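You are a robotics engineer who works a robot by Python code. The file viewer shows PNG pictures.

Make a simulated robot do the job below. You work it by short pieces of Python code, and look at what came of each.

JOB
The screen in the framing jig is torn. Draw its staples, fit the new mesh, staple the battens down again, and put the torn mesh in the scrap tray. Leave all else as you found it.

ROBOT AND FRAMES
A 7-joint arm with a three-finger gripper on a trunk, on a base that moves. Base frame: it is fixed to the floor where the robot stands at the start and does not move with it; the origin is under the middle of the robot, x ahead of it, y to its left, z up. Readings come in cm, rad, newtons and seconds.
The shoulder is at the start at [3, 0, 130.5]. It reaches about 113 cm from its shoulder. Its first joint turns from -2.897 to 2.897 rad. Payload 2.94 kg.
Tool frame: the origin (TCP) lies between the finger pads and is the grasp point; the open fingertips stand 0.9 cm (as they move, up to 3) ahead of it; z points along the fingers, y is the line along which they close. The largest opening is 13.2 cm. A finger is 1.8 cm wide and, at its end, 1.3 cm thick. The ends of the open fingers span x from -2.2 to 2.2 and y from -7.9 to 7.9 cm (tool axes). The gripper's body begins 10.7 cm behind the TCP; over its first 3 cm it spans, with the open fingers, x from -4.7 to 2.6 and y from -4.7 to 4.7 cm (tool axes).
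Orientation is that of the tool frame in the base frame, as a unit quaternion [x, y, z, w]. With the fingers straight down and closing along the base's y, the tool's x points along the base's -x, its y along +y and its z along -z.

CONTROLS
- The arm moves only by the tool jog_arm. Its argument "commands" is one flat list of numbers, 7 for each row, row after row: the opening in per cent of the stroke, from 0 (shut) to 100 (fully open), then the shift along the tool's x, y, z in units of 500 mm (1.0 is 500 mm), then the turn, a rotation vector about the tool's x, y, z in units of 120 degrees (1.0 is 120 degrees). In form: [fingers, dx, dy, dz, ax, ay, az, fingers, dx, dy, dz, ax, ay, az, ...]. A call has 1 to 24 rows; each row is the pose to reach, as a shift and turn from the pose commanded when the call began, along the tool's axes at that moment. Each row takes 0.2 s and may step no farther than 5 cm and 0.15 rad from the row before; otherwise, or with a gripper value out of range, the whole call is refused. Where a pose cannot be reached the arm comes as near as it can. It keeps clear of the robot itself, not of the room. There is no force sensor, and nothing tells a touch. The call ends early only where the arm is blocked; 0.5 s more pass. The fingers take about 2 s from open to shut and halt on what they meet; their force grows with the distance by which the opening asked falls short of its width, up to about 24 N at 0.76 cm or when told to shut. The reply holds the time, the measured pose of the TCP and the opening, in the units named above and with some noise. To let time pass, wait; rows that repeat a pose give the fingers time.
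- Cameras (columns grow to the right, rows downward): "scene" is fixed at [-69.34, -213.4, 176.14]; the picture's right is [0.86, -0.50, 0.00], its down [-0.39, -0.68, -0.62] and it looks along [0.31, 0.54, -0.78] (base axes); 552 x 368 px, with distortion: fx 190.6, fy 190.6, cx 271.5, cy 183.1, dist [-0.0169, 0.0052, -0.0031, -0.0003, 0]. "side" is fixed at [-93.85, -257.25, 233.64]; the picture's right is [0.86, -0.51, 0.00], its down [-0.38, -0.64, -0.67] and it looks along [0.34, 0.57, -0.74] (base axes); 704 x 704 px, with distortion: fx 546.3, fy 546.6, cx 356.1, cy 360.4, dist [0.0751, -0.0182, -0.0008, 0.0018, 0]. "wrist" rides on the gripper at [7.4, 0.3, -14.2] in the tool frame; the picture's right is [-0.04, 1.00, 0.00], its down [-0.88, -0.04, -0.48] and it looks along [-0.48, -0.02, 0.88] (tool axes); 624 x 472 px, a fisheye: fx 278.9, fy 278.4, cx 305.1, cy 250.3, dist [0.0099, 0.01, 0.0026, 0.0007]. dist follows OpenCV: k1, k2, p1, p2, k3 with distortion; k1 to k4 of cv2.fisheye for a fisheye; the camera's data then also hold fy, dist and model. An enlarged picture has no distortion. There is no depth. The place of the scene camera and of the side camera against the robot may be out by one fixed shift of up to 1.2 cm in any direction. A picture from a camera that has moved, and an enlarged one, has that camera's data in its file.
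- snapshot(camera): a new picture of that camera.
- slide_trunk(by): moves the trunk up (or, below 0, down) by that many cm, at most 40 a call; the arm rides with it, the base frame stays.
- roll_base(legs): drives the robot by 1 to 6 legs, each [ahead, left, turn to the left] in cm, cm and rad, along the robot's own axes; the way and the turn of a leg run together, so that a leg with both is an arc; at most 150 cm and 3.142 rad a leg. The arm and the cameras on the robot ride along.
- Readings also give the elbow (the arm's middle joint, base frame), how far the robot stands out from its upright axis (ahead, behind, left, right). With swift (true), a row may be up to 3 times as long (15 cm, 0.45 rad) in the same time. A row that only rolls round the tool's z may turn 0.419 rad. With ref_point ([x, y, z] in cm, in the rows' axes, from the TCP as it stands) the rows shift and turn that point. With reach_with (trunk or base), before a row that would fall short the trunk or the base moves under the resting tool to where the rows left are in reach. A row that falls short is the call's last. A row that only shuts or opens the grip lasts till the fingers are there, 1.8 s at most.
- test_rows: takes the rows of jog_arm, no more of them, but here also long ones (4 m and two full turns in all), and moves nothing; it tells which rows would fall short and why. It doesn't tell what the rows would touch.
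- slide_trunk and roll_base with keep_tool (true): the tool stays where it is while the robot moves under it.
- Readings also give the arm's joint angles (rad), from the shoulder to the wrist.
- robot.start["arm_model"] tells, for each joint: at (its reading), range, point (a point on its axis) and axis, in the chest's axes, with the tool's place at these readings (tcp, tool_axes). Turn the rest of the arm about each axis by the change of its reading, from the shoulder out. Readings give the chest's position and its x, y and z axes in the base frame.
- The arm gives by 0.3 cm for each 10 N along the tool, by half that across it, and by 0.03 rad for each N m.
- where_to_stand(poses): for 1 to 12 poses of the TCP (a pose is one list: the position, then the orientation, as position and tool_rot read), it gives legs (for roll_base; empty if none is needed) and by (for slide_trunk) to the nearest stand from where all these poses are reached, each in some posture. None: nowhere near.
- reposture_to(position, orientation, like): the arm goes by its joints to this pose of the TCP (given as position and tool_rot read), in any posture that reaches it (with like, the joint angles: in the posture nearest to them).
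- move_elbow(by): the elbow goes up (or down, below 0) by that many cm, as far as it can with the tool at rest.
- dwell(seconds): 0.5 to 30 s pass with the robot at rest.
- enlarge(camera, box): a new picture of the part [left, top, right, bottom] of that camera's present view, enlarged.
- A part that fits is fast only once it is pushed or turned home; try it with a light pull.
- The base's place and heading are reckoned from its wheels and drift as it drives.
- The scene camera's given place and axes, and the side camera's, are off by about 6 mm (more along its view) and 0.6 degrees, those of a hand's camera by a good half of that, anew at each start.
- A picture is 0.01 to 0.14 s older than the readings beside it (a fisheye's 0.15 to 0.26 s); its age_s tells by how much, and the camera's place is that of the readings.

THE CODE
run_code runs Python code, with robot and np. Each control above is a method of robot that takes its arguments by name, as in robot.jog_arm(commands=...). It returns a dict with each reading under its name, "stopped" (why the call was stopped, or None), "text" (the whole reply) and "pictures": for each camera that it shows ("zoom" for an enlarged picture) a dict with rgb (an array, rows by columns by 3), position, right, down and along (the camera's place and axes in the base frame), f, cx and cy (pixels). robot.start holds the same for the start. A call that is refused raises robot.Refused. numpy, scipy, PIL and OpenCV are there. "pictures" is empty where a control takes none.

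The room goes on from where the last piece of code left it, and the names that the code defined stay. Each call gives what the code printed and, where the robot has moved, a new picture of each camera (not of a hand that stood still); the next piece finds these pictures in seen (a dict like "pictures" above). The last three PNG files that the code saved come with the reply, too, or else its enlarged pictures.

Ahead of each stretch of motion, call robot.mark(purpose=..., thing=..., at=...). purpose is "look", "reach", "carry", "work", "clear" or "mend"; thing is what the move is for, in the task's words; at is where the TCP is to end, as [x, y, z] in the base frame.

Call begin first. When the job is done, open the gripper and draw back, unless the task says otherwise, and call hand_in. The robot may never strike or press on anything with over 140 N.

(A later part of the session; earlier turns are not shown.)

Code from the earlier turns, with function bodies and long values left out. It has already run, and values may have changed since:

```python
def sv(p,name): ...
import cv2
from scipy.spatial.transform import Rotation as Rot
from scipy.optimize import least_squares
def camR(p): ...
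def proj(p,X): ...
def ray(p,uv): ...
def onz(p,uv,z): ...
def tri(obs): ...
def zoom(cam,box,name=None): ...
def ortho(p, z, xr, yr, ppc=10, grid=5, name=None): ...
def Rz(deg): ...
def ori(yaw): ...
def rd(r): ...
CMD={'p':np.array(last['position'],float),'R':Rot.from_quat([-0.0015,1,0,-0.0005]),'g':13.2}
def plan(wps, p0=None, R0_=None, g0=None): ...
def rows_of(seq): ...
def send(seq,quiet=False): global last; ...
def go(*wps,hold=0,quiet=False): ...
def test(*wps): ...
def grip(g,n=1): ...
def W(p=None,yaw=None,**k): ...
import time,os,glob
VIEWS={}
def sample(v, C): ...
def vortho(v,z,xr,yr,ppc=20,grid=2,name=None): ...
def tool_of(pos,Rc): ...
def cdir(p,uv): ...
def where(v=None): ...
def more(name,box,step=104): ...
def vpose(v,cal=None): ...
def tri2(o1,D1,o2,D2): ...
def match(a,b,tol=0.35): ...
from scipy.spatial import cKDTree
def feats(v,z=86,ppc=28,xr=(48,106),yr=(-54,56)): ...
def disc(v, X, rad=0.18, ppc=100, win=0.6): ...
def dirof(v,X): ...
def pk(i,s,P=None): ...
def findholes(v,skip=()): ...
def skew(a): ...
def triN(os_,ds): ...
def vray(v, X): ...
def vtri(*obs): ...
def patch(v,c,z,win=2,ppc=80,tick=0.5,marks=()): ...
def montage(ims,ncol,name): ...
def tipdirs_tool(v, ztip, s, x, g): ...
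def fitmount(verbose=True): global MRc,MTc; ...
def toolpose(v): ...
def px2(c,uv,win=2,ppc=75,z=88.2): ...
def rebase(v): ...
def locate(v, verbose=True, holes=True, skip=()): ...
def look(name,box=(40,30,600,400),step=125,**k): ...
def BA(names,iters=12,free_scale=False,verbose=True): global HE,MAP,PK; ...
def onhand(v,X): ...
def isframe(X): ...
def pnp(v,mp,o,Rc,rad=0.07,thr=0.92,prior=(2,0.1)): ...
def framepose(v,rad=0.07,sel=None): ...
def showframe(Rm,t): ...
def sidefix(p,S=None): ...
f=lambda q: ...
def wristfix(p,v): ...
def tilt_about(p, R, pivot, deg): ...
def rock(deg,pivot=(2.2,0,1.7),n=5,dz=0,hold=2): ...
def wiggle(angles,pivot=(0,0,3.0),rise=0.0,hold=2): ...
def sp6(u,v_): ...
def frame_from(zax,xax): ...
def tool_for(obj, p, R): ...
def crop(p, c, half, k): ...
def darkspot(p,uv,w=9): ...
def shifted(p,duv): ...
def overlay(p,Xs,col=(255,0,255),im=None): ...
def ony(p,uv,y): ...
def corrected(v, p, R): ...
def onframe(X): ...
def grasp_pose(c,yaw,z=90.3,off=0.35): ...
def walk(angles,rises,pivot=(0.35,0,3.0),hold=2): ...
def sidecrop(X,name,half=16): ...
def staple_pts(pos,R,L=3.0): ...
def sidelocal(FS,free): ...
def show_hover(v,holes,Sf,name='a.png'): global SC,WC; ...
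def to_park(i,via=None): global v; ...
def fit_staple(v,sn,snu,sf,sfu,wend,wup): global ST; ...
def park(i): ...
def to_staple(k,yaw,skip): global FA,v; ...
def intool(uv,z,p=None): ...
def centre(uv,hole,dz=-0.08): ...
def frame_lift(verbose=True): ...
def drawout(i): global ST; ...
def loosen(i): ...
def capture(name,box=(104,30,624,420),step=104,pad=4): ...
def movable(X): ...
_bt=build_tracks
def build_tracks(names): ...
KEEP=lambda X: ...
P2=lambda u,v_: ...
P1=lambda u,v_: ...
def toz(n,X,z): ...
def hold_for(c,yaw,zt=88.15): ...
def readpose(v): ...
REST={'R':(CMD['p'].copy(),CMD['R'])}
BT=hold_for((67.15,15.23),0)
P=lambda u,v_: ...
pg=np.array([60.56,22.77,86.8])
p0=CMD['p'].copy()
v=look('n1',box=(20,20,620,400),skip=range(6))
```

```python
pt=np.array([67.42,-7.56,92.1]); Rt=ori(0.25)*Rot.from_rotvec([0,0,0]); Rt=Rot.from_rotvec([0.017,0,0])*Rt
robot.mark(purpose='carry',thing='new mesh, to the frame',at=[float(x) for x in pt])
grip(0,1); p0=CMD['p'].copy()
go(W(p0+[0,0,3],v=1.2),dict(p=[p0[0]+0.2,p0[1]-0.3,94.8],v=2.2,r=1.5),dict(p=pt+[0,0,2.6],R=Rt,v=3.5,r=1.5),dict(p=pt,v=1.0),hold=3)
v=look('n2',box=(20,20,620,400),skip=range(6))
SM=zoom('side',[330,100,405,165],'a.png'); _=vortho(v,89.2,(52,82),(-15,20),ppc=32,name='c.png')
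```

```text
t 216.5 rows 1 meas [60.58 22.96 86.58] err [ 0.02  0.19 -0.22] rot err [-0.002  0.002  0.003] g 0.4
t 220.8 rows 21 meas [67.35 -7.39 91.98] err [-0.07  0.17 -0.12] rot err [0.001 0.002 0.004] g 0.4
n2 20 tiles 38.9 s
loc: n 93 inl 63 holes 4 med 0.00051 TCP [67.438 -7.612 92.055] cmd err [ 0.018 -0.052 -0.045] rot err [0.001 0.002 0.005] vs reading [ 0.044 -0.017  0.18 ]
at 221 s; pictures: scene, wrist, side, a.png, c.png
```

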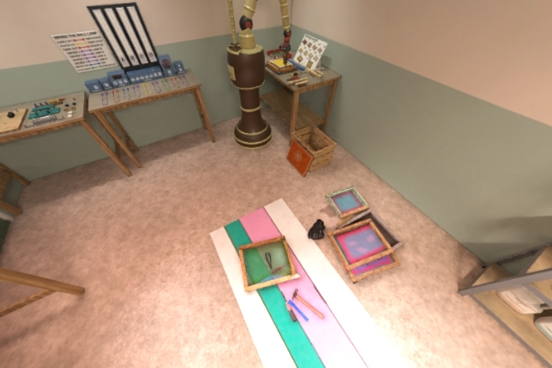

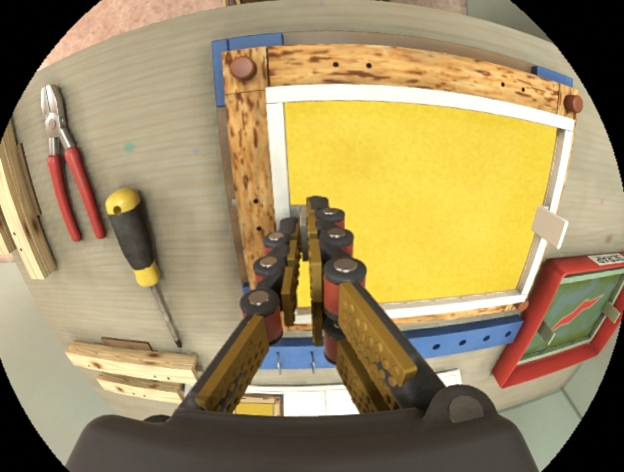

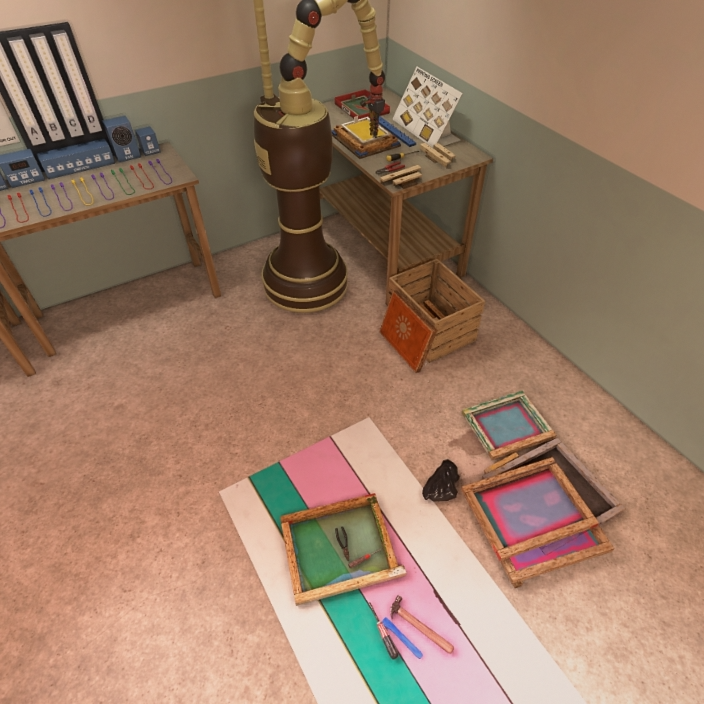

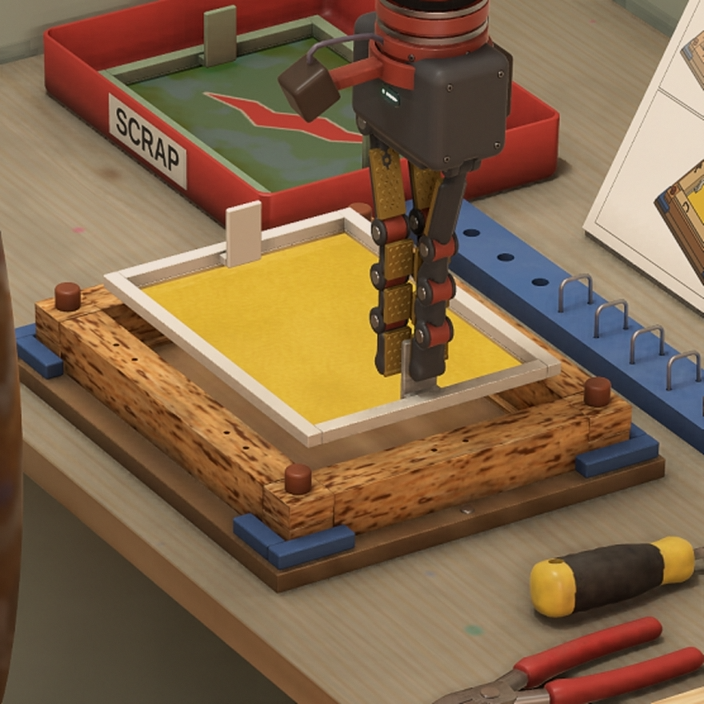

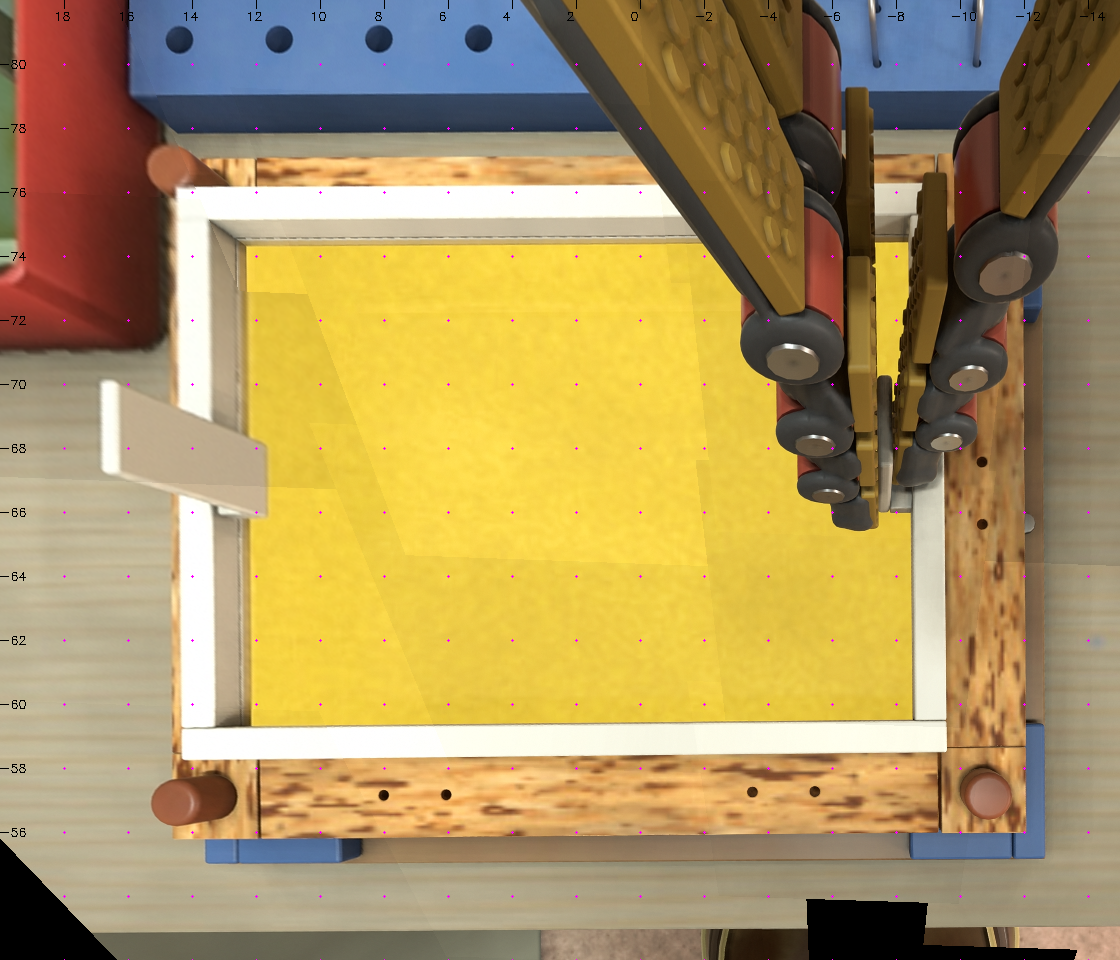

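```python
LATE=['bN0','m0','m1','m2','m3','n0','n1','n2']
def onrails(X): return movable(X) and X[2]<87.35 and not(58.7<X[0]<76.0 and -9.3<X[1]<14.1)
def clutter(X): return (X[1]>19.9 and X[0]<73) or (76<X[0]<97.5 and 24.5<X[1]<51.5) or (X[1]<-38.5 and X[0]<75) or (X[0]>87 and X[1]<-21.5 and X[2]>83 and (X[0]<92 or X[1]<-26.5)) or (85<X[0]<88.7 and -16<X[1]<5.5 and X[2]>84.6)
def build_tracks(names):
    out=[]
    for t in _bt(names):
        os_=[vpose(VIEWS[n])[0] for n,_ in t]; ds=[vpose(VIEWS[n])[1].T@VIEWS[n]['F']['C'][i] for n,i in t]; X,w=triN(os_,ds)
        if clutter(X): continue
        if not movable(X): out.append(t)
        elif onrails(X):
            t=[x for x in t if x[0] in LATE and not (x[0]=='bN0' and X[0]<59.5)]
            if len(t)>1: out.append(t)
    return out
NAMES=['h1','h2','gR0b','gR13','pR0','pR1','gL0','p1','p3','p5','gFR0','gFL0','gNR0','gNL0','bR0','bL0','bF0']+LATE
t0=time.time(); BA(NAMES,iters=14); print(time.time()-t0); fitmount()
FH0={('R',s):(67.4+1.1*s,-11.02) for s in (-1,1)}
FH0.update({('L',s):(67.2+1.1*s,15.83) for s in (-1,1)})
for k,c in dict(NR=(56.93,-4.05),NL=(56.85,8.85),FR=(77.75,-3.95),FL=(77.67,8.92)).items(): FH0.update({(k,s):(c[0],c[1]+1.1*s) for s in (-1,1)})
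FH={}
for key,c in FH0.items():
    ob=[]
    for n in LATE:
        d=disc(VIEWS[n],np.r_[c,87.15],rad=0.18,ppc=80,win=0.5)
        if d is not None and not(n=='bN0' and key[0][0]=='N'): ob.append((n,d[0]))
    if len(ob)>1:
        X,e=vtri(*ob); FH[key]=X; print(key,X,len(ob),e.max().round(3))
    else: print(key,ob)
```

```text
tracks 2438 good 1834 median res 0.00019 hole res cm [0.004 0.012 0.021]
PK [ 86.834 -15.378  84.334   0.005   3.999   2.2  ] HE [0.192 0.097 0.073 0.001 0.008 0.005]
h1 prior res [ 0.009  0.041 -0.144 -0.001  0.001  0.   ]
h2 prior res [ 0.082 -0.032 -0.003 -0.005 -0.001  0.   ]
gR0b prior res [-0.067 -0.02  -0.091  0.    -0.001  0.001]
gR13 prior res [0.006 0.034 0.109 0.002 0.001 0.   ]
pR0 prior res [ 0.075 -0.    -0.014 -0.001 -0.001  0.001]
pR1 prior res [-0.05  -0.082  0.035 -0.001  0.001 -0.001]
gL0 prior res [ 0.1    0.067  0.094  0.001  0.    -0.   ]
p1 prior res [-0.043  0.017  0.029 -0.001 -0.001 -0.002]
p3 prior res [ 0.081  0.097 -0.039  0.001 -0.001  0.001]
p5 prior res [-0.147 -0.075 -0.132 -0.001  0.     0.001]
gFR0 prior res [ 0.037  0.041 -0.108 -0.001  0.001  0.001]
gFL0 prior res [ 0.023 -0.022  0.076 -0.    -0.001  0.   ]
gNR0 prior res [-0.019 -0.084  0.002  0.001  0.001 -0.001]
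gNL0 prior res [ 0.003  0.088 -0.065 -0.     0.001 -0.002]
bR0 prior res [ 0.049  0.022 -0.054 -0.001  0.    -0.001]
bL0 prior res [-0.022  0.04  -0.007 -0.001 -0.001  0.001]
bF0 prior res [-0.058  0.041 -0.106  0.    -0.001 -0.   ]
bN0 prior res [-0.02  -0.01  -0.019 -0.001 -0.002  0.001]
m0 prior res [ 0.109  0.001  0.125  0.     0.001 -0.   ]
m1 prior res [-0.13   0.02   0.014 -0.     0.001  0.   ]
m2 prior res [ 0.049 -0.061 -0.132  0.001 -0.001  0.002]
m3 prior res [ 0.008  0.006  0.084  0.001  0.001 -0.   ]
n0 prior res [ 0.046 -0.036  0.    -0.     0.002  0.   ]
n1 prior res [-0.048  0.029  0.012  0.001 -0.     0.   ]
n2 prior res [ 0.075  0.026  0.187  0.002 -0.001 -0.   ]
75.33520317077637
mount [  7.325   0.495 -14.202   1.703   2.149   0.048] 0.038969732313486105
('R', -1) [ 66.339 -11.083  87.005] 4 0.008
('R', 1) [ 68.542 -11.069  87.008] 4 0.008
('L', -1) [66.134 15.989 87.008] 4 0.003
('L', 1) [68.338 15.994 87.009] 2 0.001
('NR', -1) [56.835 -5.109 86.528] 3 0.006
('NR', 1) [56.901 -2.959 87.005] 4 0.007
('NL', -1) [56.809  7.834 87.015] 5 0.005
('NL', 1) [56.789 10.03  87.017] 5 0.006
('FR', -1) [77.864 -5.088 87.013] 2 0.001
('FR', 1) [77.871 -2.9   87.007] 3 0.005
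('FL', -1) [77.815  7.906 87.005] 4 0.009
('FL', 1) [77.795 10.106 87.01 ] 3 0.005
at 221 s; pictures: none, as the robot has not moved
```

```python
FHM={('R',s):np.array([1.1*s,-13.5,0]) for s in (-1,1)}; FHM.update({('L',s):np.array([1.1*s,13.5,0]) for s in (-1,1)})
for k,(sx,sy) in dict(NR=(-1,-1),NL=(-1,1),FR=(1,-1),FL=(1,1)).items(): FHM.update({(k,s):np.array([10.5*sx,6.5*sy+1.1*s,0]) for s in (-1,1)})
def fr(X,F=None):
    F=FP if F is None else F; return Rot.from_rotvec([0,0,F[3]]).apply(X)+F[:3]
ks=[k for k in FH if k!=('NR',-1)]
s=least_squares(lambda q: np.concatenate([fr(FHM[k],q)-FH[k] for k in ks]),[67.3,2.4,87,0.007]); FP=s.x; print(FP,np.abs(s.fun).max())
def edge_obs(v,A,B,nrm,n=8,w=0.35,pol=0,thr=12,chan=None):
    # strongest straight edge near segment AB, searched along nrm; returns points (on the search plane)
    o,Rc=vpose(v); A=np.array(A,float);B=np.array(B,float);nrm=np.array(nrm,float); e=(B-A)/np.linalg.norm(B-A)
    ss=np.arange(-w,w+1e-6,0.01); tt=np.linspace(-0.3,0.3,13); out=[]
    C=(np.linspace(A,B,n)[:,None,None,:]+tt[None,:,None,None]*e+ss[None,None,:,None]*nrm).reshape(n*13,len(ss),3)
    im=sample(v,(C-o)@Rc.T).astype(float); im=(im.mean(2) if chan is None else im[...,chan]).reshape(n,13,-1)
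    for c,pr in zip(np.linspace(A,B,n),im):
        if pr.min()==0: continue
        g=np.gradient(cv2.GaussianBlur(pr.mean(0)[None],(0,0),1.5)[0])*5; g=np.abs(g) if pol==0 else g*pol; k=g[3:-3].argmax()+3
        if g[k]>thr: out.append(c+nrm*(ss[k]+0.01*0.5*(g[k-1]-g[k+1])/(g[k-1]-2*g[k]+g[k+1]-1e-9)))
    return np.array(out)
def infr(X): return Rot.from_rotvec([0,0,-FP[3]]).apply(np.asarray(X)-FP[:3])
v0=VIEWS['m0']; ex,ey=fr([1,0,0])-fr([0,0,0]),fr([0,1,0])-fr([0,0,0])
for nm,A,B,nr in (('near',[-9,-10,0],[-9,10,0],ex),('far',[9,0,0],[9,10,0],ex),('right',[-8,-12,0],[-2,-12,0],ey),('left',[-8,12,0],[8,12,0],ey)):
    print(nm,infr(edge_obs(v0,fr(A),fr(B),nr,w=0.2))[:,0 if nr is ex else 1])
for nm,A,B,nr in (('near',[-8.9,-10,-2],[-8.9,10,-2],ex),('far',[8.9,0,-2],[8.9,10,-2],ex),('right',[-8,-11.9,-2],[-2,-11.9,-2],ey),('left',[-8,11.9,-2],[8,11.9,-2],ey)):
    print('old mesh',nm,infr(edge_obs(v0,fr(A),fr(B),nr,w=0.2,chan=1))[:,0 if nr is ex else 1])
v=VIEWS['n2']; print(toolpose(v)[0])
def meshobs(v,z):
    ob=[]
    for ax,sg,A,B in ((0,-1,[-8.9,-11,z],[-8.9,11,z]),(0,1,[8.9,-2,z],[8.9,10,z]),(1,-1,[-8,-11.9,z],[-1.5,-11.9,z]),(1,1,[-8,11.9,z],[-2.5,11.9,z]),(1,1,[4,11.9,z],[8,11.9,z])):
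        E=edge_obs(v,fr(A),fr(B),(ex,ey)[ax]*sg,w=0.4,pol=-1,chan=2,n=8 if ax==0 else 5,thr=20); print(ax,sg,infr(E)[:,ax]); ob+=[(ax,sg,q) for q in E]
    return ob
ob=meshobs(v,2.15)
```

```text
[67.34   2.464 87.009  0.006] 0.040661776855115406
near [-8.96  -8.964 -8.981 -8.99  -8.994 -8.842 -9.018 -9.033]
far [9.012 9.017 9.014 9.028 9.02  9.01  9.008 9.019]
right [-12.021 -12.023 -12.026 -12.028 -12.032 -12.034 -12.032 -12.044]
left [12.066 12.062 12.072 12.056 12.044 12.062 12.027 12.011]
old mesh near [-8.978 -8.997 -8.732]
old mesh far [8.999 9.003 8.998 9.    8.996 9.    8.999 8.993]
old mesh right [-11.941 -11.942 -11.942 -11.94  -11.94  -11.941 -11.941 -11.94 ]
old mesh left [11.935 11.93  11.948 11.95  11.956 11.961 11.962]
[67.444 -7.585 92.058]
0 -1 [-8.899 -8.912 -8.92  -8.937 -8.949 -8.963 -8.985 -8.997]
0 1 [8.933 8.934 8.937 8.936 8.937 8.938 8.939 8.944]
1 -1 [-11.959 -11.954 -11.95  -11.944 -11.94 ]
1 1 [12.    12.006 12.016 12.016 12.025]
1 1 [12.054 12.042 12.077 12.054 12.066]
at 221 s; pictures: none, as the robot has not moved
```

```python
def fit_rect(v,ob,half,q0,sig=(1,1,0.3,0.03,0.03,0.03)):
    o=vpose(v)[0]; RF=Rot.from_rotvec([0,0,FP[3]])
    def f(q):
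        R=RF*Rot.from_rotvec(q[3:]); c=fr(q[:3]); r=[]
        oo=R.inv().apply(o-c)
        for ax,sg,X in ob:
            d=R.inv().apply(X-o); P=oo+d*(-oo[2]/d[2]); r.append((P[ax]-sg*half[ax])/0.01)
        return np.r_[r,(q-q0)/np.array(sig)]
    s=least_squares(f,np.array(q0,float),loss='soft_l1'); return s.x,np.abs(s.fun[:-6])
for half in ((8.9,11.92),(8.92,11.93),(8.87,11.87)):
    q,r=fit_rect(v,ob,half,[0,0,2.2,0,0,0]); print(half,q,np.degrees(q[3:]),r.mean().round(2),r.max().round(2))
q,r=fit_rect(v,ob,(8.9,11.92),[0,0,2.2,0,0,0])
a,b=toolpose(v); RF=Rot.from_rotvec([0,0,FP[3]])
MS=(b.inv().apply(fr(q[:3])-a),b.inv()*RF*Rot.from_rotvec(q[3:])); print(MS[0])
Sf=sidefix(SM); 
for X in ([-8.9,11.92,0],[8.9,11.92,0],[-8.9,-11.92,0],[8.9,-11.92,0]): print(proj(Sf,fr(q[:3]+Rot.from_rotvec(q[3:]).apply(X))))
```

```text
(8.9, 11.92) [-0.036 -0.015  2.214  0.003 -0.001  0.003] [ 0.184 -0.066  0.173] 0.49 1.93
(8.92, 11.93) [-0.021 -0.006  2.184  0.004 -0.     0.004] [ 0.253 -0.024  0.21 ] 0.3 1.69
(8.87, 11.87) [-0.061 -0.056  2.276  0.004 -0.001  0.003] [ 0.225 -0.041  0.195] 0.36 1.54
[0.043 9.984 3.007]
[[104.13  280.861]]
[[349.802 209.529]]
[[310.77  442.545]]
[[563.046 364.93 ]]
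at 221 s; pictures: none, as the robot has not moved
```

```python
FR0=Rot.from_rotvec([0,0,FP[3]])*Rot.from_rotvec([-0.004,0,0])
p1,R1=corrected(v,*tool_for(MS,fr([0,0,1.6]),FR0)); print(p1-CMD['p'],(R1*CMD['R'].inv()).as_rotvec())
robot.mark(purpose='carry',thing='new mesh, into the frame',at=[float(x) for x in p1-[0,0,3.5]])
go(dict(p=p1,R=R1,v=0.35),W(p1-[0,0,1.6],v=0.35),hold=2)
v=look('n3',box=(130,20,620,400),skip=range(6))
SM=zoom('side',[330,100,405,165],'a.png')
ob=meshobs(v,0.0)
```

```text
[ 0.008  0.036 -0.542] [-0.007  0.001 -0.003]
t 222.9 rows 10 meas [67.3  -7.41 89.76] err [-0.128  0.114 -0.198] rot err [ 0.004  0.003 -0.001] g 0.4
n3 16 tiles 30.5 s
loc: n 40 inl 27 holes 4 med 0.00051 TCP [67.415 -7.52  89.844] cmd err [-0.014  0.004 -0.114] rot err [ 0.005  0.003 -0.001] vs reading [ 0.024 -0.044 -0.003]
0 -1 [-8.939 -8.92  -8.904 -8.889 -8.874 -8.862 -8.85 ]
0 1 [8.907 8.92  8.935 8.947 8.958 8.969 8.981]
1 -1 [-11.823 -11.834 -11.842 -11.851 -11.858]
1 1 [12.02  12.006 11.995 11.987 11.977]
1 1 [11.93  11.922 11.92  11.913 11.902]
at 223 s; pictures: scene, wrist, side, a.png
```

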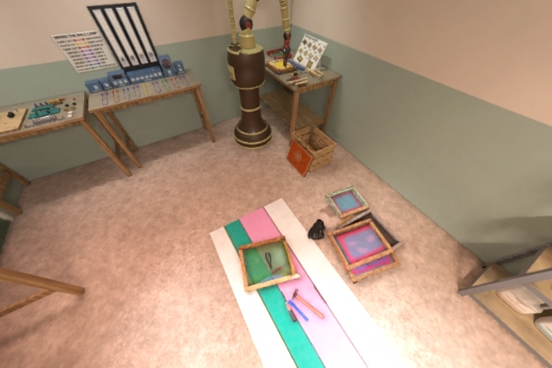

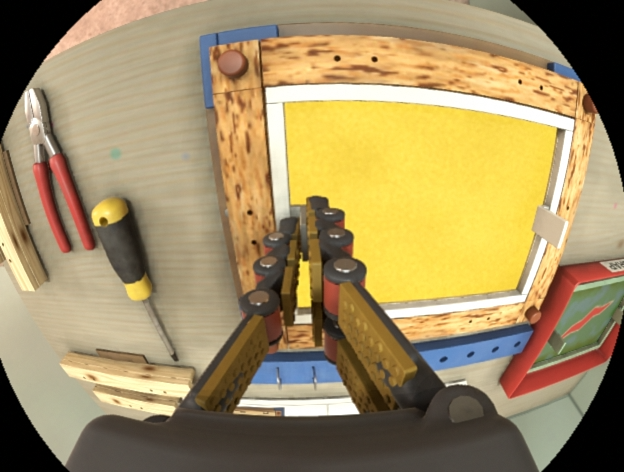

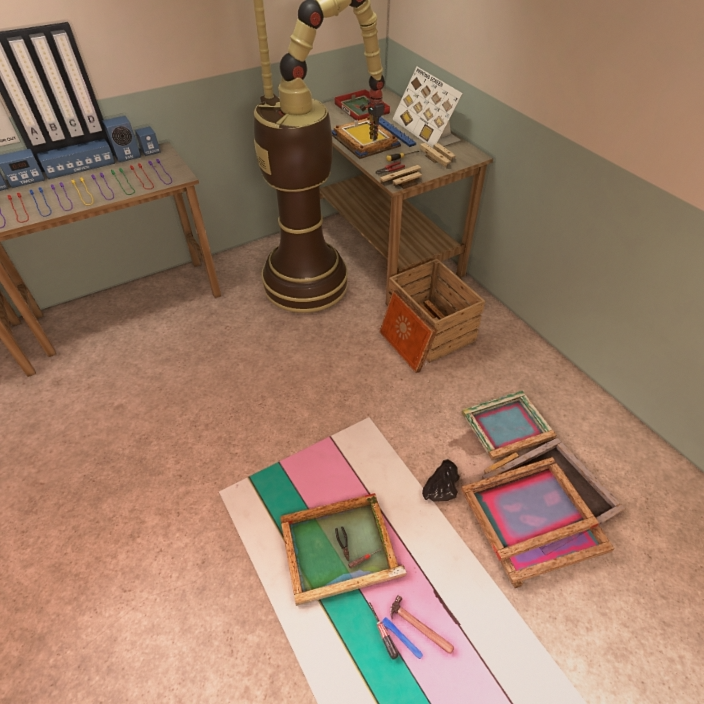

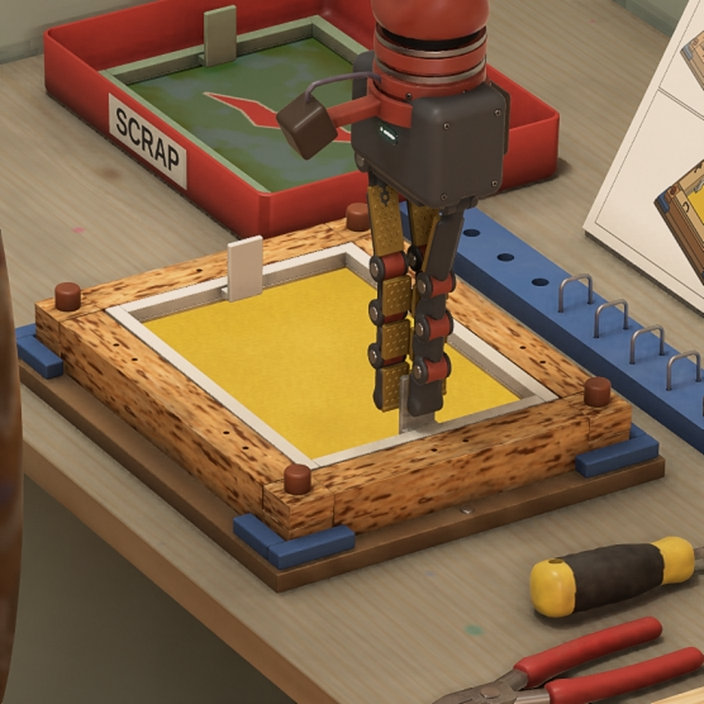

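```python
p0=CMD['p'].copy()
go(W(p0-[0,0.02,2.05],v=0.5),hold=2)
v=look('n4',box=(130,20,620,400),skip=range(6))
SM=zoom('side',[330,105,405,165],'a.png')
ob=meshobs(v,-1.9)
_=vortho(v,85.1,(52,82),(-15,20),ppc=32,name='c.png')
```

```text
t 224.6 rows 8 meas [67.41 -7.3  87.86] err [-0.018  0.244 -0.048] rot err [ 0.004  0.001 -0.001] g 0.4
n4 16 tiles 30.3 s
loc: n 32 inl 17 holes 4 med 0.00078 TCP [67.424 -7.55  87.945] cmd err [-0.004 -0.006  0.037] rot err [ 0.005  0.003 -0.001] vs reading [ 0.036 -0.052 -0.131]
0 -1 [-8.705 -8.718 -8.702]
0 1 [8.882 8.892 8.898 8.909 8.914 8.924 8.932 8.94 ]
1 -1 [-11.86  -11.872]
1 1 [11.935 11.927 11.92  11.911]
1 1 [11.872 11.869 11.859]
at 225 s; pictures: scene, wrist, side, a.png, c.png
```

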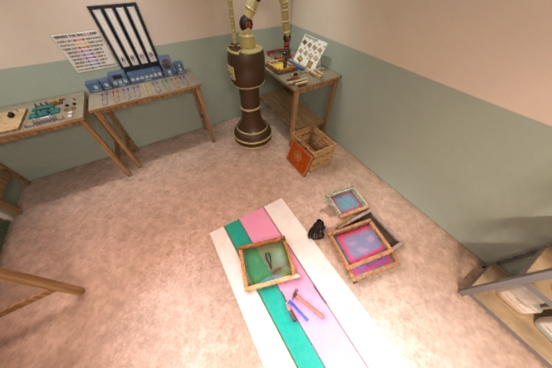

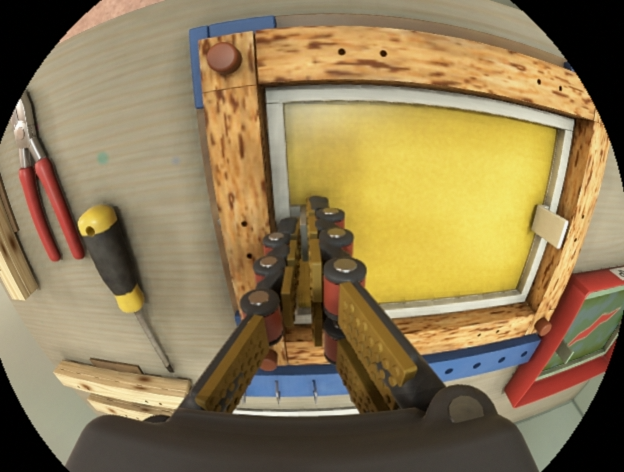

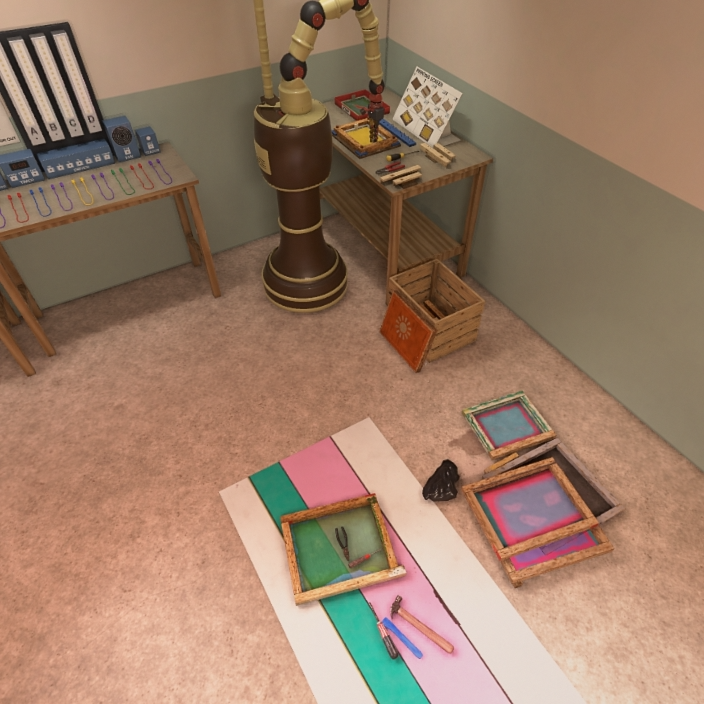

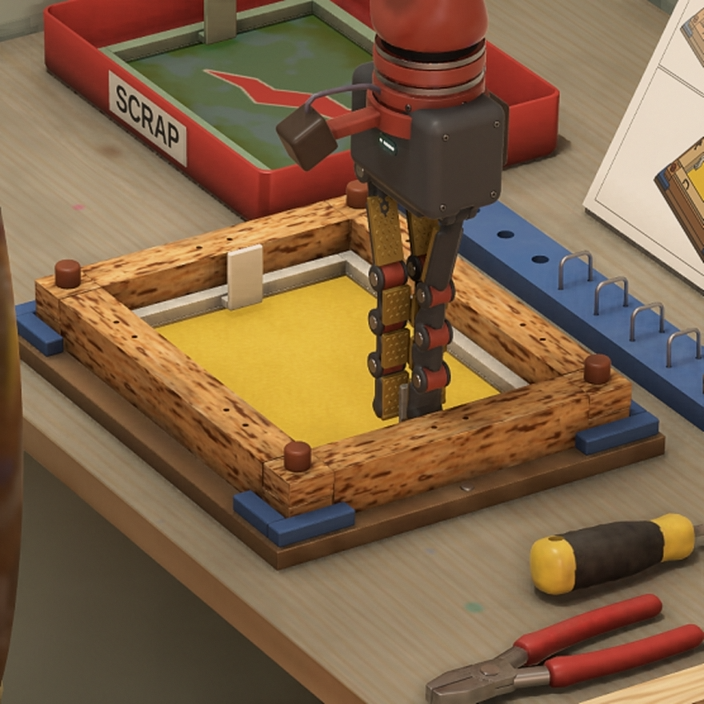

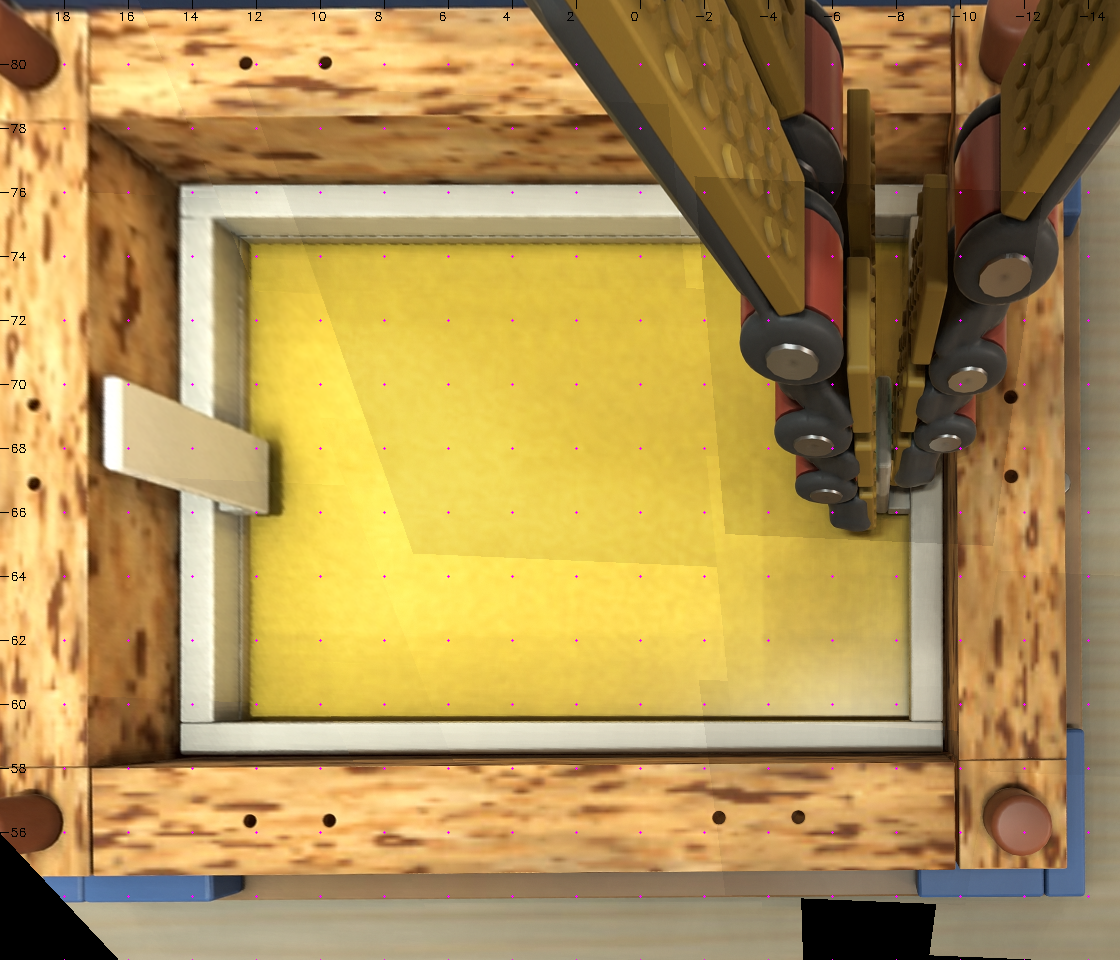

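```python
robot.mark(purpose='clear',thing='new mesh in the frame',at=[float(x) for x in CMD['p']+[0,0,4]])
send([(CMD['p']+[0,0.05,0.12],CMD['R'],1.0)]*2)
pg,Rg=REST['N']; pg=pg+[0,0,-0.05]; p0=CMD['p'].copy()
robot.mark(purpose='reach',thing='near long batten on its rest',at=[float(x) for x in pg])
go(W(p0+[0,0,2.6],v=1.0),W([p0[0],p0[1]-1,93],v=3,r=2),dict(p=pg+[0,1,4.8],R=Rg,g=4.4,v=4.8,r=2.5),dict(p=pg+[0,0,2.2],v=1.5),dict(p=pg,v=1.2),hold=1)
FA=zoom('wrist',[185,20,415,280],'b.png'); SM=zoom('side',[330,105,405,165],'a.png')
```

```text
t 225.4 rows 2 meas [67.36 -7.27 87.9 ] err [-0.068  0.224 -0.128] rot err [ 0.002  0.003 -0.001] g 0.95
t 229.7 rows 17 meas [ 61.93 -41.7   87.4 ] err [-0.07  0.22 -0.25] rot err [ 0.002  0.    -0.002] g 4.43
at 230 s; pictures: scene, wrist, side, b.png, a.png
```

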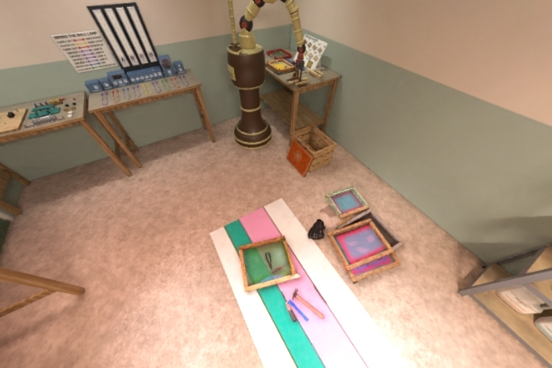

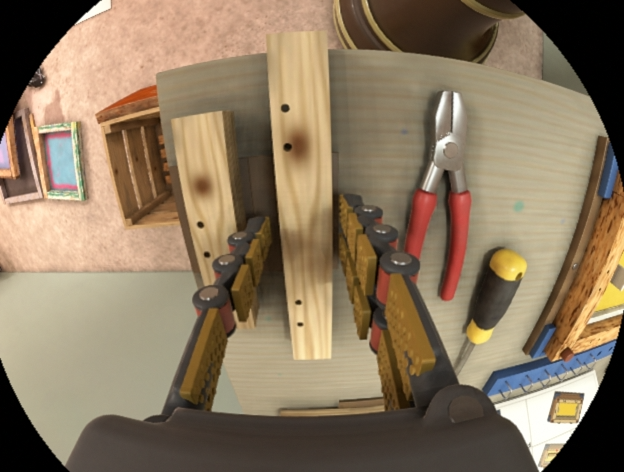

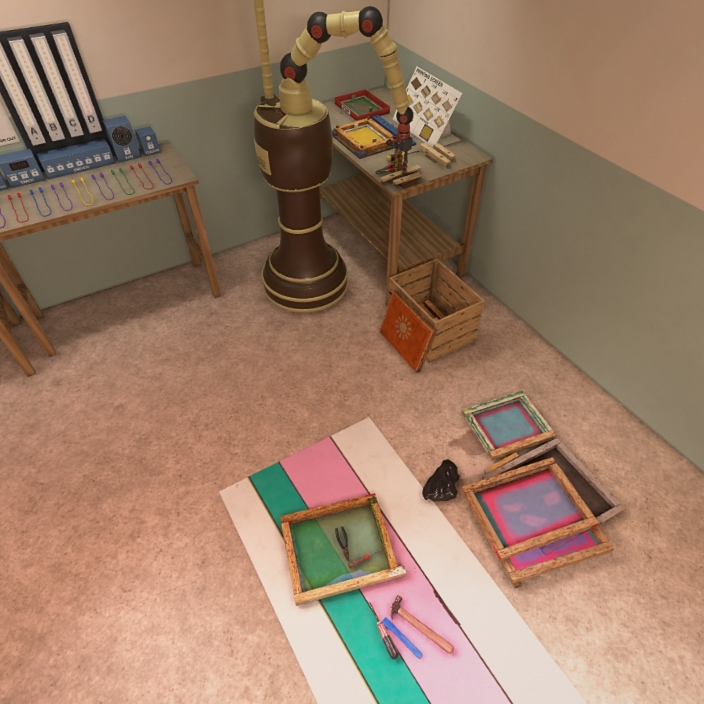

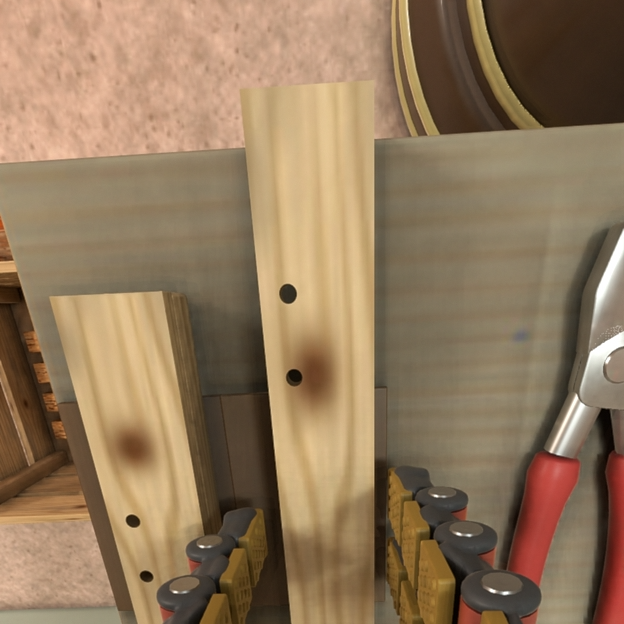

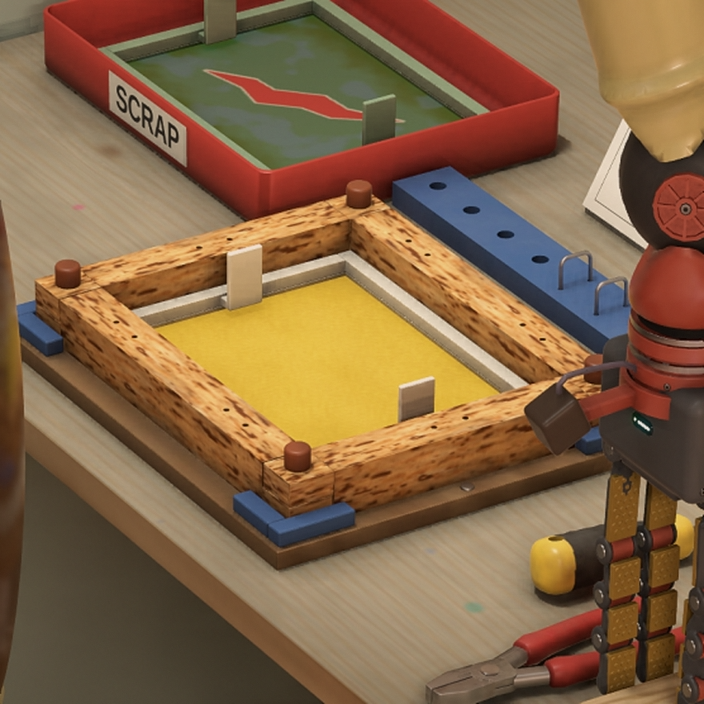

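```python
def circle(v,X,r0,search=0.35,ppc=100):
    # brightening-outward ring of radius r0 near X
    win=search+r0+0.15; im=vortho(v,X[2],(X[0]-win,X[0]+win),(X[1]-win,X[1]+win),ppc=ppc,grid=0).astype(np.float32).mean(2)
    if im.min()==0: return None
    im=cv2.GaussianBlur(np.log(im+20),(0,0),1.3); gx=cv2.Sobel(im,cv2.CV_32F,1,0)/8; gy=cv2.Sobel(im,cv2.CV_32F,0,1)/8
    an=np.linspace(0,2*np.pi,48,endpoint=False); c0=win*ppc; off=np.arange(-search*ppc,search*ppc+0.1,0.5,dtype=np.float32); U,V=np.meshgrid(c0+off,c0+off); best=None
    for r in (r0*ppc-1,r0*ppc,r0*ppc+1):
        S=np.zeros(U.shape,np.float32)
        for a in an:
            mu,mv=(U+r*np.cos(a)).astype(np.float32),(V+r*np.sin(a)).astype(np.float32)
            g=cv2.remap(gx,mu,mv,cv2.INTER_LINEAR)*np.cos(a)+cv2.remap(gy,mu,mv,cv2.INTER_LINEAR)*np.sin(a); S+=np.sqrt(np.clip(g,0,0.15))
        k=np.unravel_index(S.argmax(),S.shape)
        if best is None or S[k]>best[0]: best=(S[k],U[k],V[k],r)
    if best[0]/48<0.15: return None
    return np.array([X[0]+win-best[2]/ppc,X[1]+win-best[1]/ppc,X[2]]),best[0]/48
def rail_visible(X,covered):
    q=infr(X)
    if q[2]<-0.15: return not(abs(q[0])<9.3 and abs(q[1])<12.3 and any(k in covered for k in 'NFRL') and ((q[0]<-8 and 'N' in covered) or (q[0]>8 and 'F' in covered) or (q[1]<-11 and 'R' in covered) or (q[1]>11 and 'L' in covered)))
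    if 'N' in covered and -11.4<q[0]<0 and abs(q[1])<11.9: return False
    if 'F' in covered and 0<q[0]<11.4 and abs(q[1])<11.9: return False
    if 'R' in covered and -14.4<q[1]<0 and abs(q[0])<8: return False
    if 'L' in covered and 0<q[1]<14.4 and abs(q[0])<8: return False
    return True
FMAP=[m for m in MAP if onrails(m[0]) and m[2]>0.002]
def locf(v,covered='',verbose=True,extra=()):
    # pose against the frame alone (frame taken as lying at FP)
    o,Rc=vpose(v); o=o.copy();Rc=Rc.copy(); o0=o.copy();Rc0=Rc.copy(); F=v['F']; tree=cKDTree(F['C'])
    mp=[m for m in FMAP if rail_visible(m[0],covered)]; XX=np.array([m[0] for m in mp])
    for rd_ in (0.022,0.005):
        C=(XX-o)@Rc.T; C/=np.linalg.norm(C,axis=1)[:,None]; X=[];c=[];sg=[]
        for m,nb in zip(mp,tree.query_ball_point(C,rd_)):
            if not nb: continue
            de=np.array([VIEWS[n]['F']['de'][i] for n,i in m[1]]); s=(F['de'][nb]@de.T).max(1); k=s.argmax()
            if s[k]>0.92: X.append(m[0]);c.append(F['C'][nb[k]]);sg.append(0.0005)
        nf=len(X); v['pose']=(o,Rc)
        for key in FHM:
            if key[0][0] in covered: continue
            Xh=FH[key] if key!=('NR',-1) else FH[('NR',1)]-ey*2.2
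            d=disc(v,Xh,rad=0.18,ppc=80,win=0.6)
            if d is not None: X.append(Xh);c.append(dirof(v,d[0]));sg.append(0.0003)
        for Xh,cd in extra: X.append(Xh);c.append(cd);sg.append(0.0003)
        X=np.array(X);c=np.array(c);sg=np.array(sg);e1=np.cross(c,[0,1,0.01]);e1/=np.linalg.norm(e1,axis=1)[:,None];E=np.stack([e1,np.cross(c,e1)],1)
        for it in range(30):
            q=(X-o)@Rc.T;L=np.linalg.norm(q,axis=1);u=q/L[:,None];res=np.einsum('nij,nj->ni',E,u);rn=np.linalg.norm(res,axis=1)
            w=1/np.sqrt(1+(rn/max(0.0005,rd_/3*0.75**it))**2)/sg
            J=np.concatenate([-(E@Rc)/L[:,None,None],np.cross(u[:,None,:],E)],2)*w[:,None,None]
            s=np.array([0.2,0.2,0.1,0.004,0.004,0.004]); J=np.vstack([J.reshape(-1,6),np.diag(1/s)]); r=np.r_[(res*w[:,None]).ravel(),np.r_[o-o0,Rot.from_matrix(Rc@Rc0.T).as_rotvec()]/s]
            dx=np.linalg.lstsq(J,-r,rcond=None)[0];o=o+dx[:3];Rc=Rot.from_rotvec(dx[3:]).as_matrix()@Rc
    v['pose']=(o,Rc); a,b=toolpose(v)
    if verbose: print('frame loc: n',nf,'inl',(rn[:nf]<0.001).sum(),'holes',len(X)-nf,'TCP',a,'cmd err',a-v['cmd'][0],(b*v['cmd'][1].inv()).as_rotvec(),'vs static',o-o0)
    return a,b
RF=Rot.from_rotvec([0,0,FP[3]])
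BPOS=dict(N=([-9.7,0,1.0],-90,-1),F=([9.7,0,1.0],-90,1),R=([0,-12.7,1.0],0,-1),L=([0,12.7,1.0],0,1))
def bholes(k):
    s=BPOS[k][2]; return np.array([[x,0.8*s,0] for x in ((-7.6,-5.4,5.4,7.6) if k in 'NF' else (-1.1,1.1))])
def btarget(k,h=0): return fr(np.array(BPOS[k][0])+[0,0,h]),RF*ori(BPOS[k][1])
def fit_batten(v,k,BT,show='a.png'):
    a,b=toolpose(v); o=vpose(v)[0]; c0=a+b.apply(BT[0]); Rb=b*BT[1]; HB=bholes(k); hob=[]
    for h in HB:
        d=circle(v,c0+Rb.apply(h),0.25)
        if d is not None: hob.append((h,d[0]))
    hl=11.75 if k in 'NF' else 7.84; eob=[]
    for ax,sg,A,B in ((1,-1,[3.5,-1.6,0],[hl-0.6,-1.6,0]),(1,1,[3.5 if k in 'NF' else -0.5,1.6,0],[hl-0.6,1.6,0]),(0,1,[hl,-1.1,0],[hl,1.1,0])):
        if k in 'RL' and ax==1: A[0]=-0.5
        E=edge_obs(v,c0+Rb.apply(A),c0+Rb.apply(B),Rb.apply(np.eye(3)[ax]*sg),w=0.3,pol=-1,chan=2,n=6 if ax else 3,thr=6); eob+=[(ax,sg*(hl if ax==0 else 1.58),q) for q in E]
    def f(q):
        R=Rb*Rot.from_rotvec(q[3:6]); c=c0+Rb.apply(q[:3]); oo=R.inv().apply(o-c); r=[]
        def hit(X): d=R.inv().apply(X-o); return oo+d*(-oo[2]/d[2])
        for h,X in hob: r+=list((hit(X)-h)[:2]/0.008)
        for ax,val,X in eob: r.append((hit(X)[ax]-val-(q[6] if ax==0 else np.sign(val)*q[7]))/0.02)
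        return np.r_[r,q[2]/0.15,q[3]/0.01,q[4]/0.01,q[5]/0.02,q[6]/0.1,q[7]/0.02]
    s=least_squares(f,np.zeros(8),loss='soft_l1'); q=s.x
    BT=(BT[0]+BT[1].apply(q[:3]),BT[1]*Rot.from_rotvec(q[3:6])); c=a+b.apply(BT[0]); R=b*BT[1]
    print('holes',len(hob),'edges',len(eob),'res',np.abs(s.fun).round(1)); print('in hand',BT[0],np.degrees(BT[1].as_rotvec()))
    pt,Rt=btarget(k); print('off target',RF.inv().apply(c-pt),np.degrees((R*Rt.inv()).as_rotvec()))
    if show: montage([patch(v,c+R.apply(h),(c+R.apply(h))[2],win=1,ppc=120,marks=[c+R.apply(h)]) for h in HB],4,show)
    return BT
def bring_batten(k,BT0,covered):
    global v,BT
    pt,Rt=tool_for(BT0,*btarget(k,2.5)); pt=pt+[0.03,0.02,0.06]
    robot.mark(purpose='carry',thing=dict(N='near long',F='far long',R='right short',L='left short')[k]+' batten, back to the frame',at=[float(x) for x in pt])
    grip(0,1); p0=CMD['p'].copy(); wps=[W(p0+[0,0,2.4],v=1.1)]
    if p0[0]>92: wps+=[W([p0[0]-1,p0[1],94.2],v=2.2,r=2),W([86,-31,94.5],v=4,r=4)]
    else: wps+=[W([p0[0],p0[1]+0.6,94.4],v=2.2,r=2.2)]
    go(*wps,dict(p=[pt[0],pt[1]-0.5,94.5],R=Rt,v=4.5,r=2),dict(p=pt,R=Rt,v=1.0),hold=3)
    v=look('r'+k,box=(20,10,620,400),skip=range(6)); locf(v,covered+k)
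    BT=fit_batten(v,k,BT0)
bring_batten('N',(np.array([-0.06,0,1.45]),Rot.identity()),'')
```

```text
t 230.9 rows 1 meas [ 61.92 -41.68  87.43] err [-0.08  0.24 -0.22] rot err [ 0.004  0.002 -0.002] g 3.19
t 236.5 rows 23 meas [57.45  2.54 91.79] err [-0.22   0.05  -0.229] rot err [0.001 0.004 0.002] g 3.19
rN 20 tiles 37.6 s
loc: n 149 inl 97 holes 3 med 0.00062 TCP [57.585  2.41  91.981] cmd err [-0.085 -0.08  -0.038] rot err [0.002 0.003 0.002] vs reading [-0.091  0.026  0.058]
frame loc: n 343 inl 294 holes 6 TCP [57.566  2.423 92.003] cmd err [-0.104 -0.067 -0.017] [0.003 0.004 0.002] vs static [-0.013  0.011  0.022]
holes 4 edges 14 res [0.1 0.2 0.1 0.6 0.2 1.  0.3 1.7 0.5 0.3 0.3 0.1 0.  0.2 0.2 0.2 0.1 0.  0.2 0.1 0.1 0.1 0.1 0.1 0.  0.2 1.2 0.7]
in hand [-0.015 -0.007  1.461] [ 0.053 -0.011 -0.173]
off target [-0.086  0.002  2.533] [0.134 0.258 0.261]
at 236 s; pictures: scene, wrist, side, a.png
```

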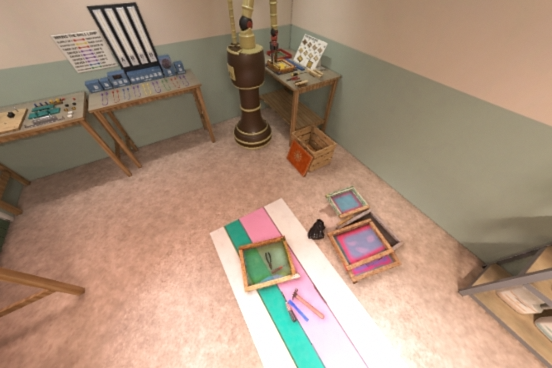

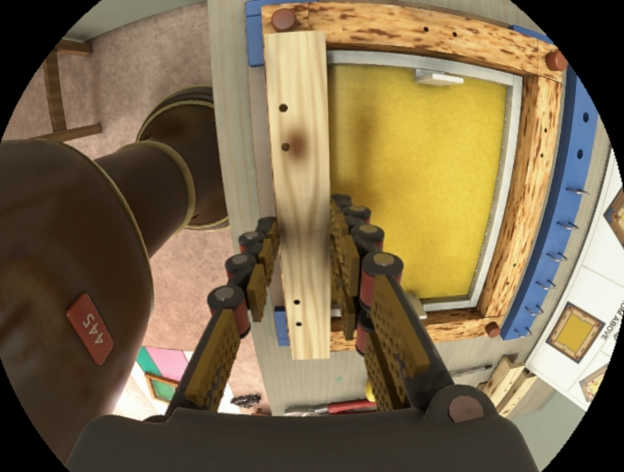

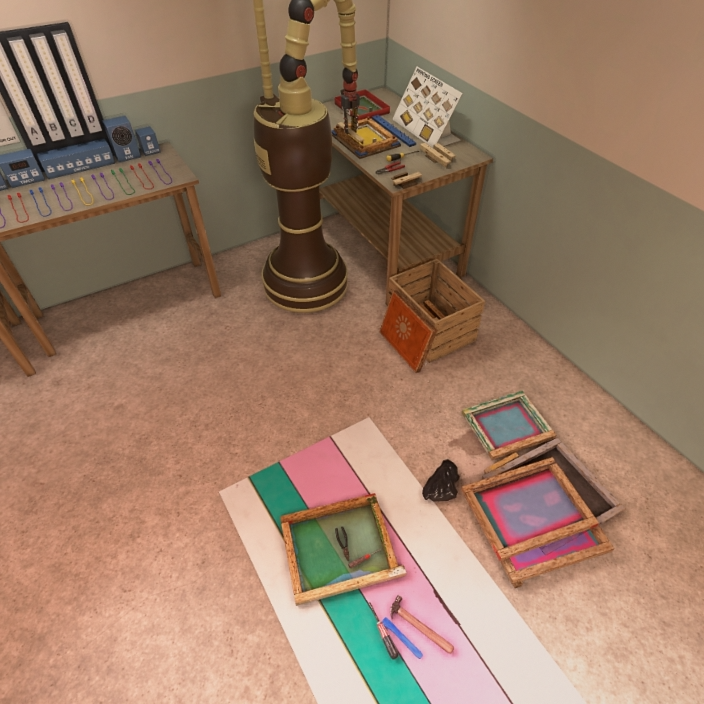

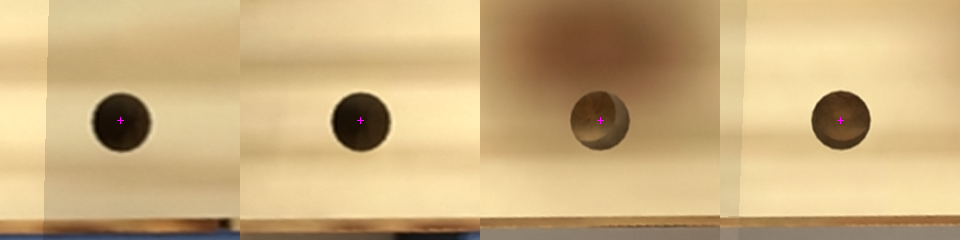

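```python
print(BPOS, FH, FHM)
p1,R1=corrected(v,*tool_for(BT,*btarget('N',0)))
print(p1,np.degrees((R1*CMD['R'].inv()).as_rotvec()))
r=robot.snapshot(camera='wrist')
from PIL import Image
Image.fromarray(r['pictures']['wrist']['rgb']).resize((1248,944)).save('a.png')
```

```text
{'N': ([-9.7, 0, 1.0], -90, -1), 'F': ([9.7, 0, 1.0], -90, 1), 'R': ([0, -12.7, 1.0], 0, -1), 'L': ([0, 12.7, 1.0], 0, 1)} {('R', -1): array([ 66.339, -11.083,  87.005]), ('R', 1): array([ 68.542, -11.069,  87.008]), ('L', -1): array([66.134, 15.989, 87.008]), ('L', 1): array([68.338, 15.994, 87.009]), ('NR', -1): array([56.835, -5.109, 86.528]), ('NR', 1): array([56.901, -2.959, 87.005]), ('NL', -1): array([56.809,  7.834, 87.015]), ('NL', 1): array([56.789, 10.03 , 87.017]), ('FR', -1): array([77.864, -5.088, 87.013]), ('FR', 1): array([77.871, -2.9  , 87.007]), ('FL', -1): array([77.815,  7.906, 87.005]), ('FL', 1): array([77.795, 10.106, 87.01 ])} {('R', -1): array([ -1.1, -13.5,   0. ]), ('R', 1): array([  1.1, -13.5,   0. ]), ('L', -1): array([-1.1, 13.5,  0. ]), ('L', 1): array([ 1.1, 13.5,  0. ]), ('NR', -1): array([-10.5,  -7.6,   0. ]), ('NR', 1): array([-10.5,  -5.4,   0. ]), ('NL', -1): array([-10.5,   5.4,   0. ]), ('NL', 1): array([-10.5,   7.6,   0. ]), ('FR', -1): array([10.5, -7.6,  0. ]), ('FR', 1): array([10.5, -5.4,  0. ]), ('FL', -1): array([10.5,  5.4,  0. ]), ('FL', 1): array([10.5,  7.6,  0. ])}
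[57.749  2.492 89.486] [-0.134 -0.258 -0.26 ]
at 236 s; pictures: a.png
```

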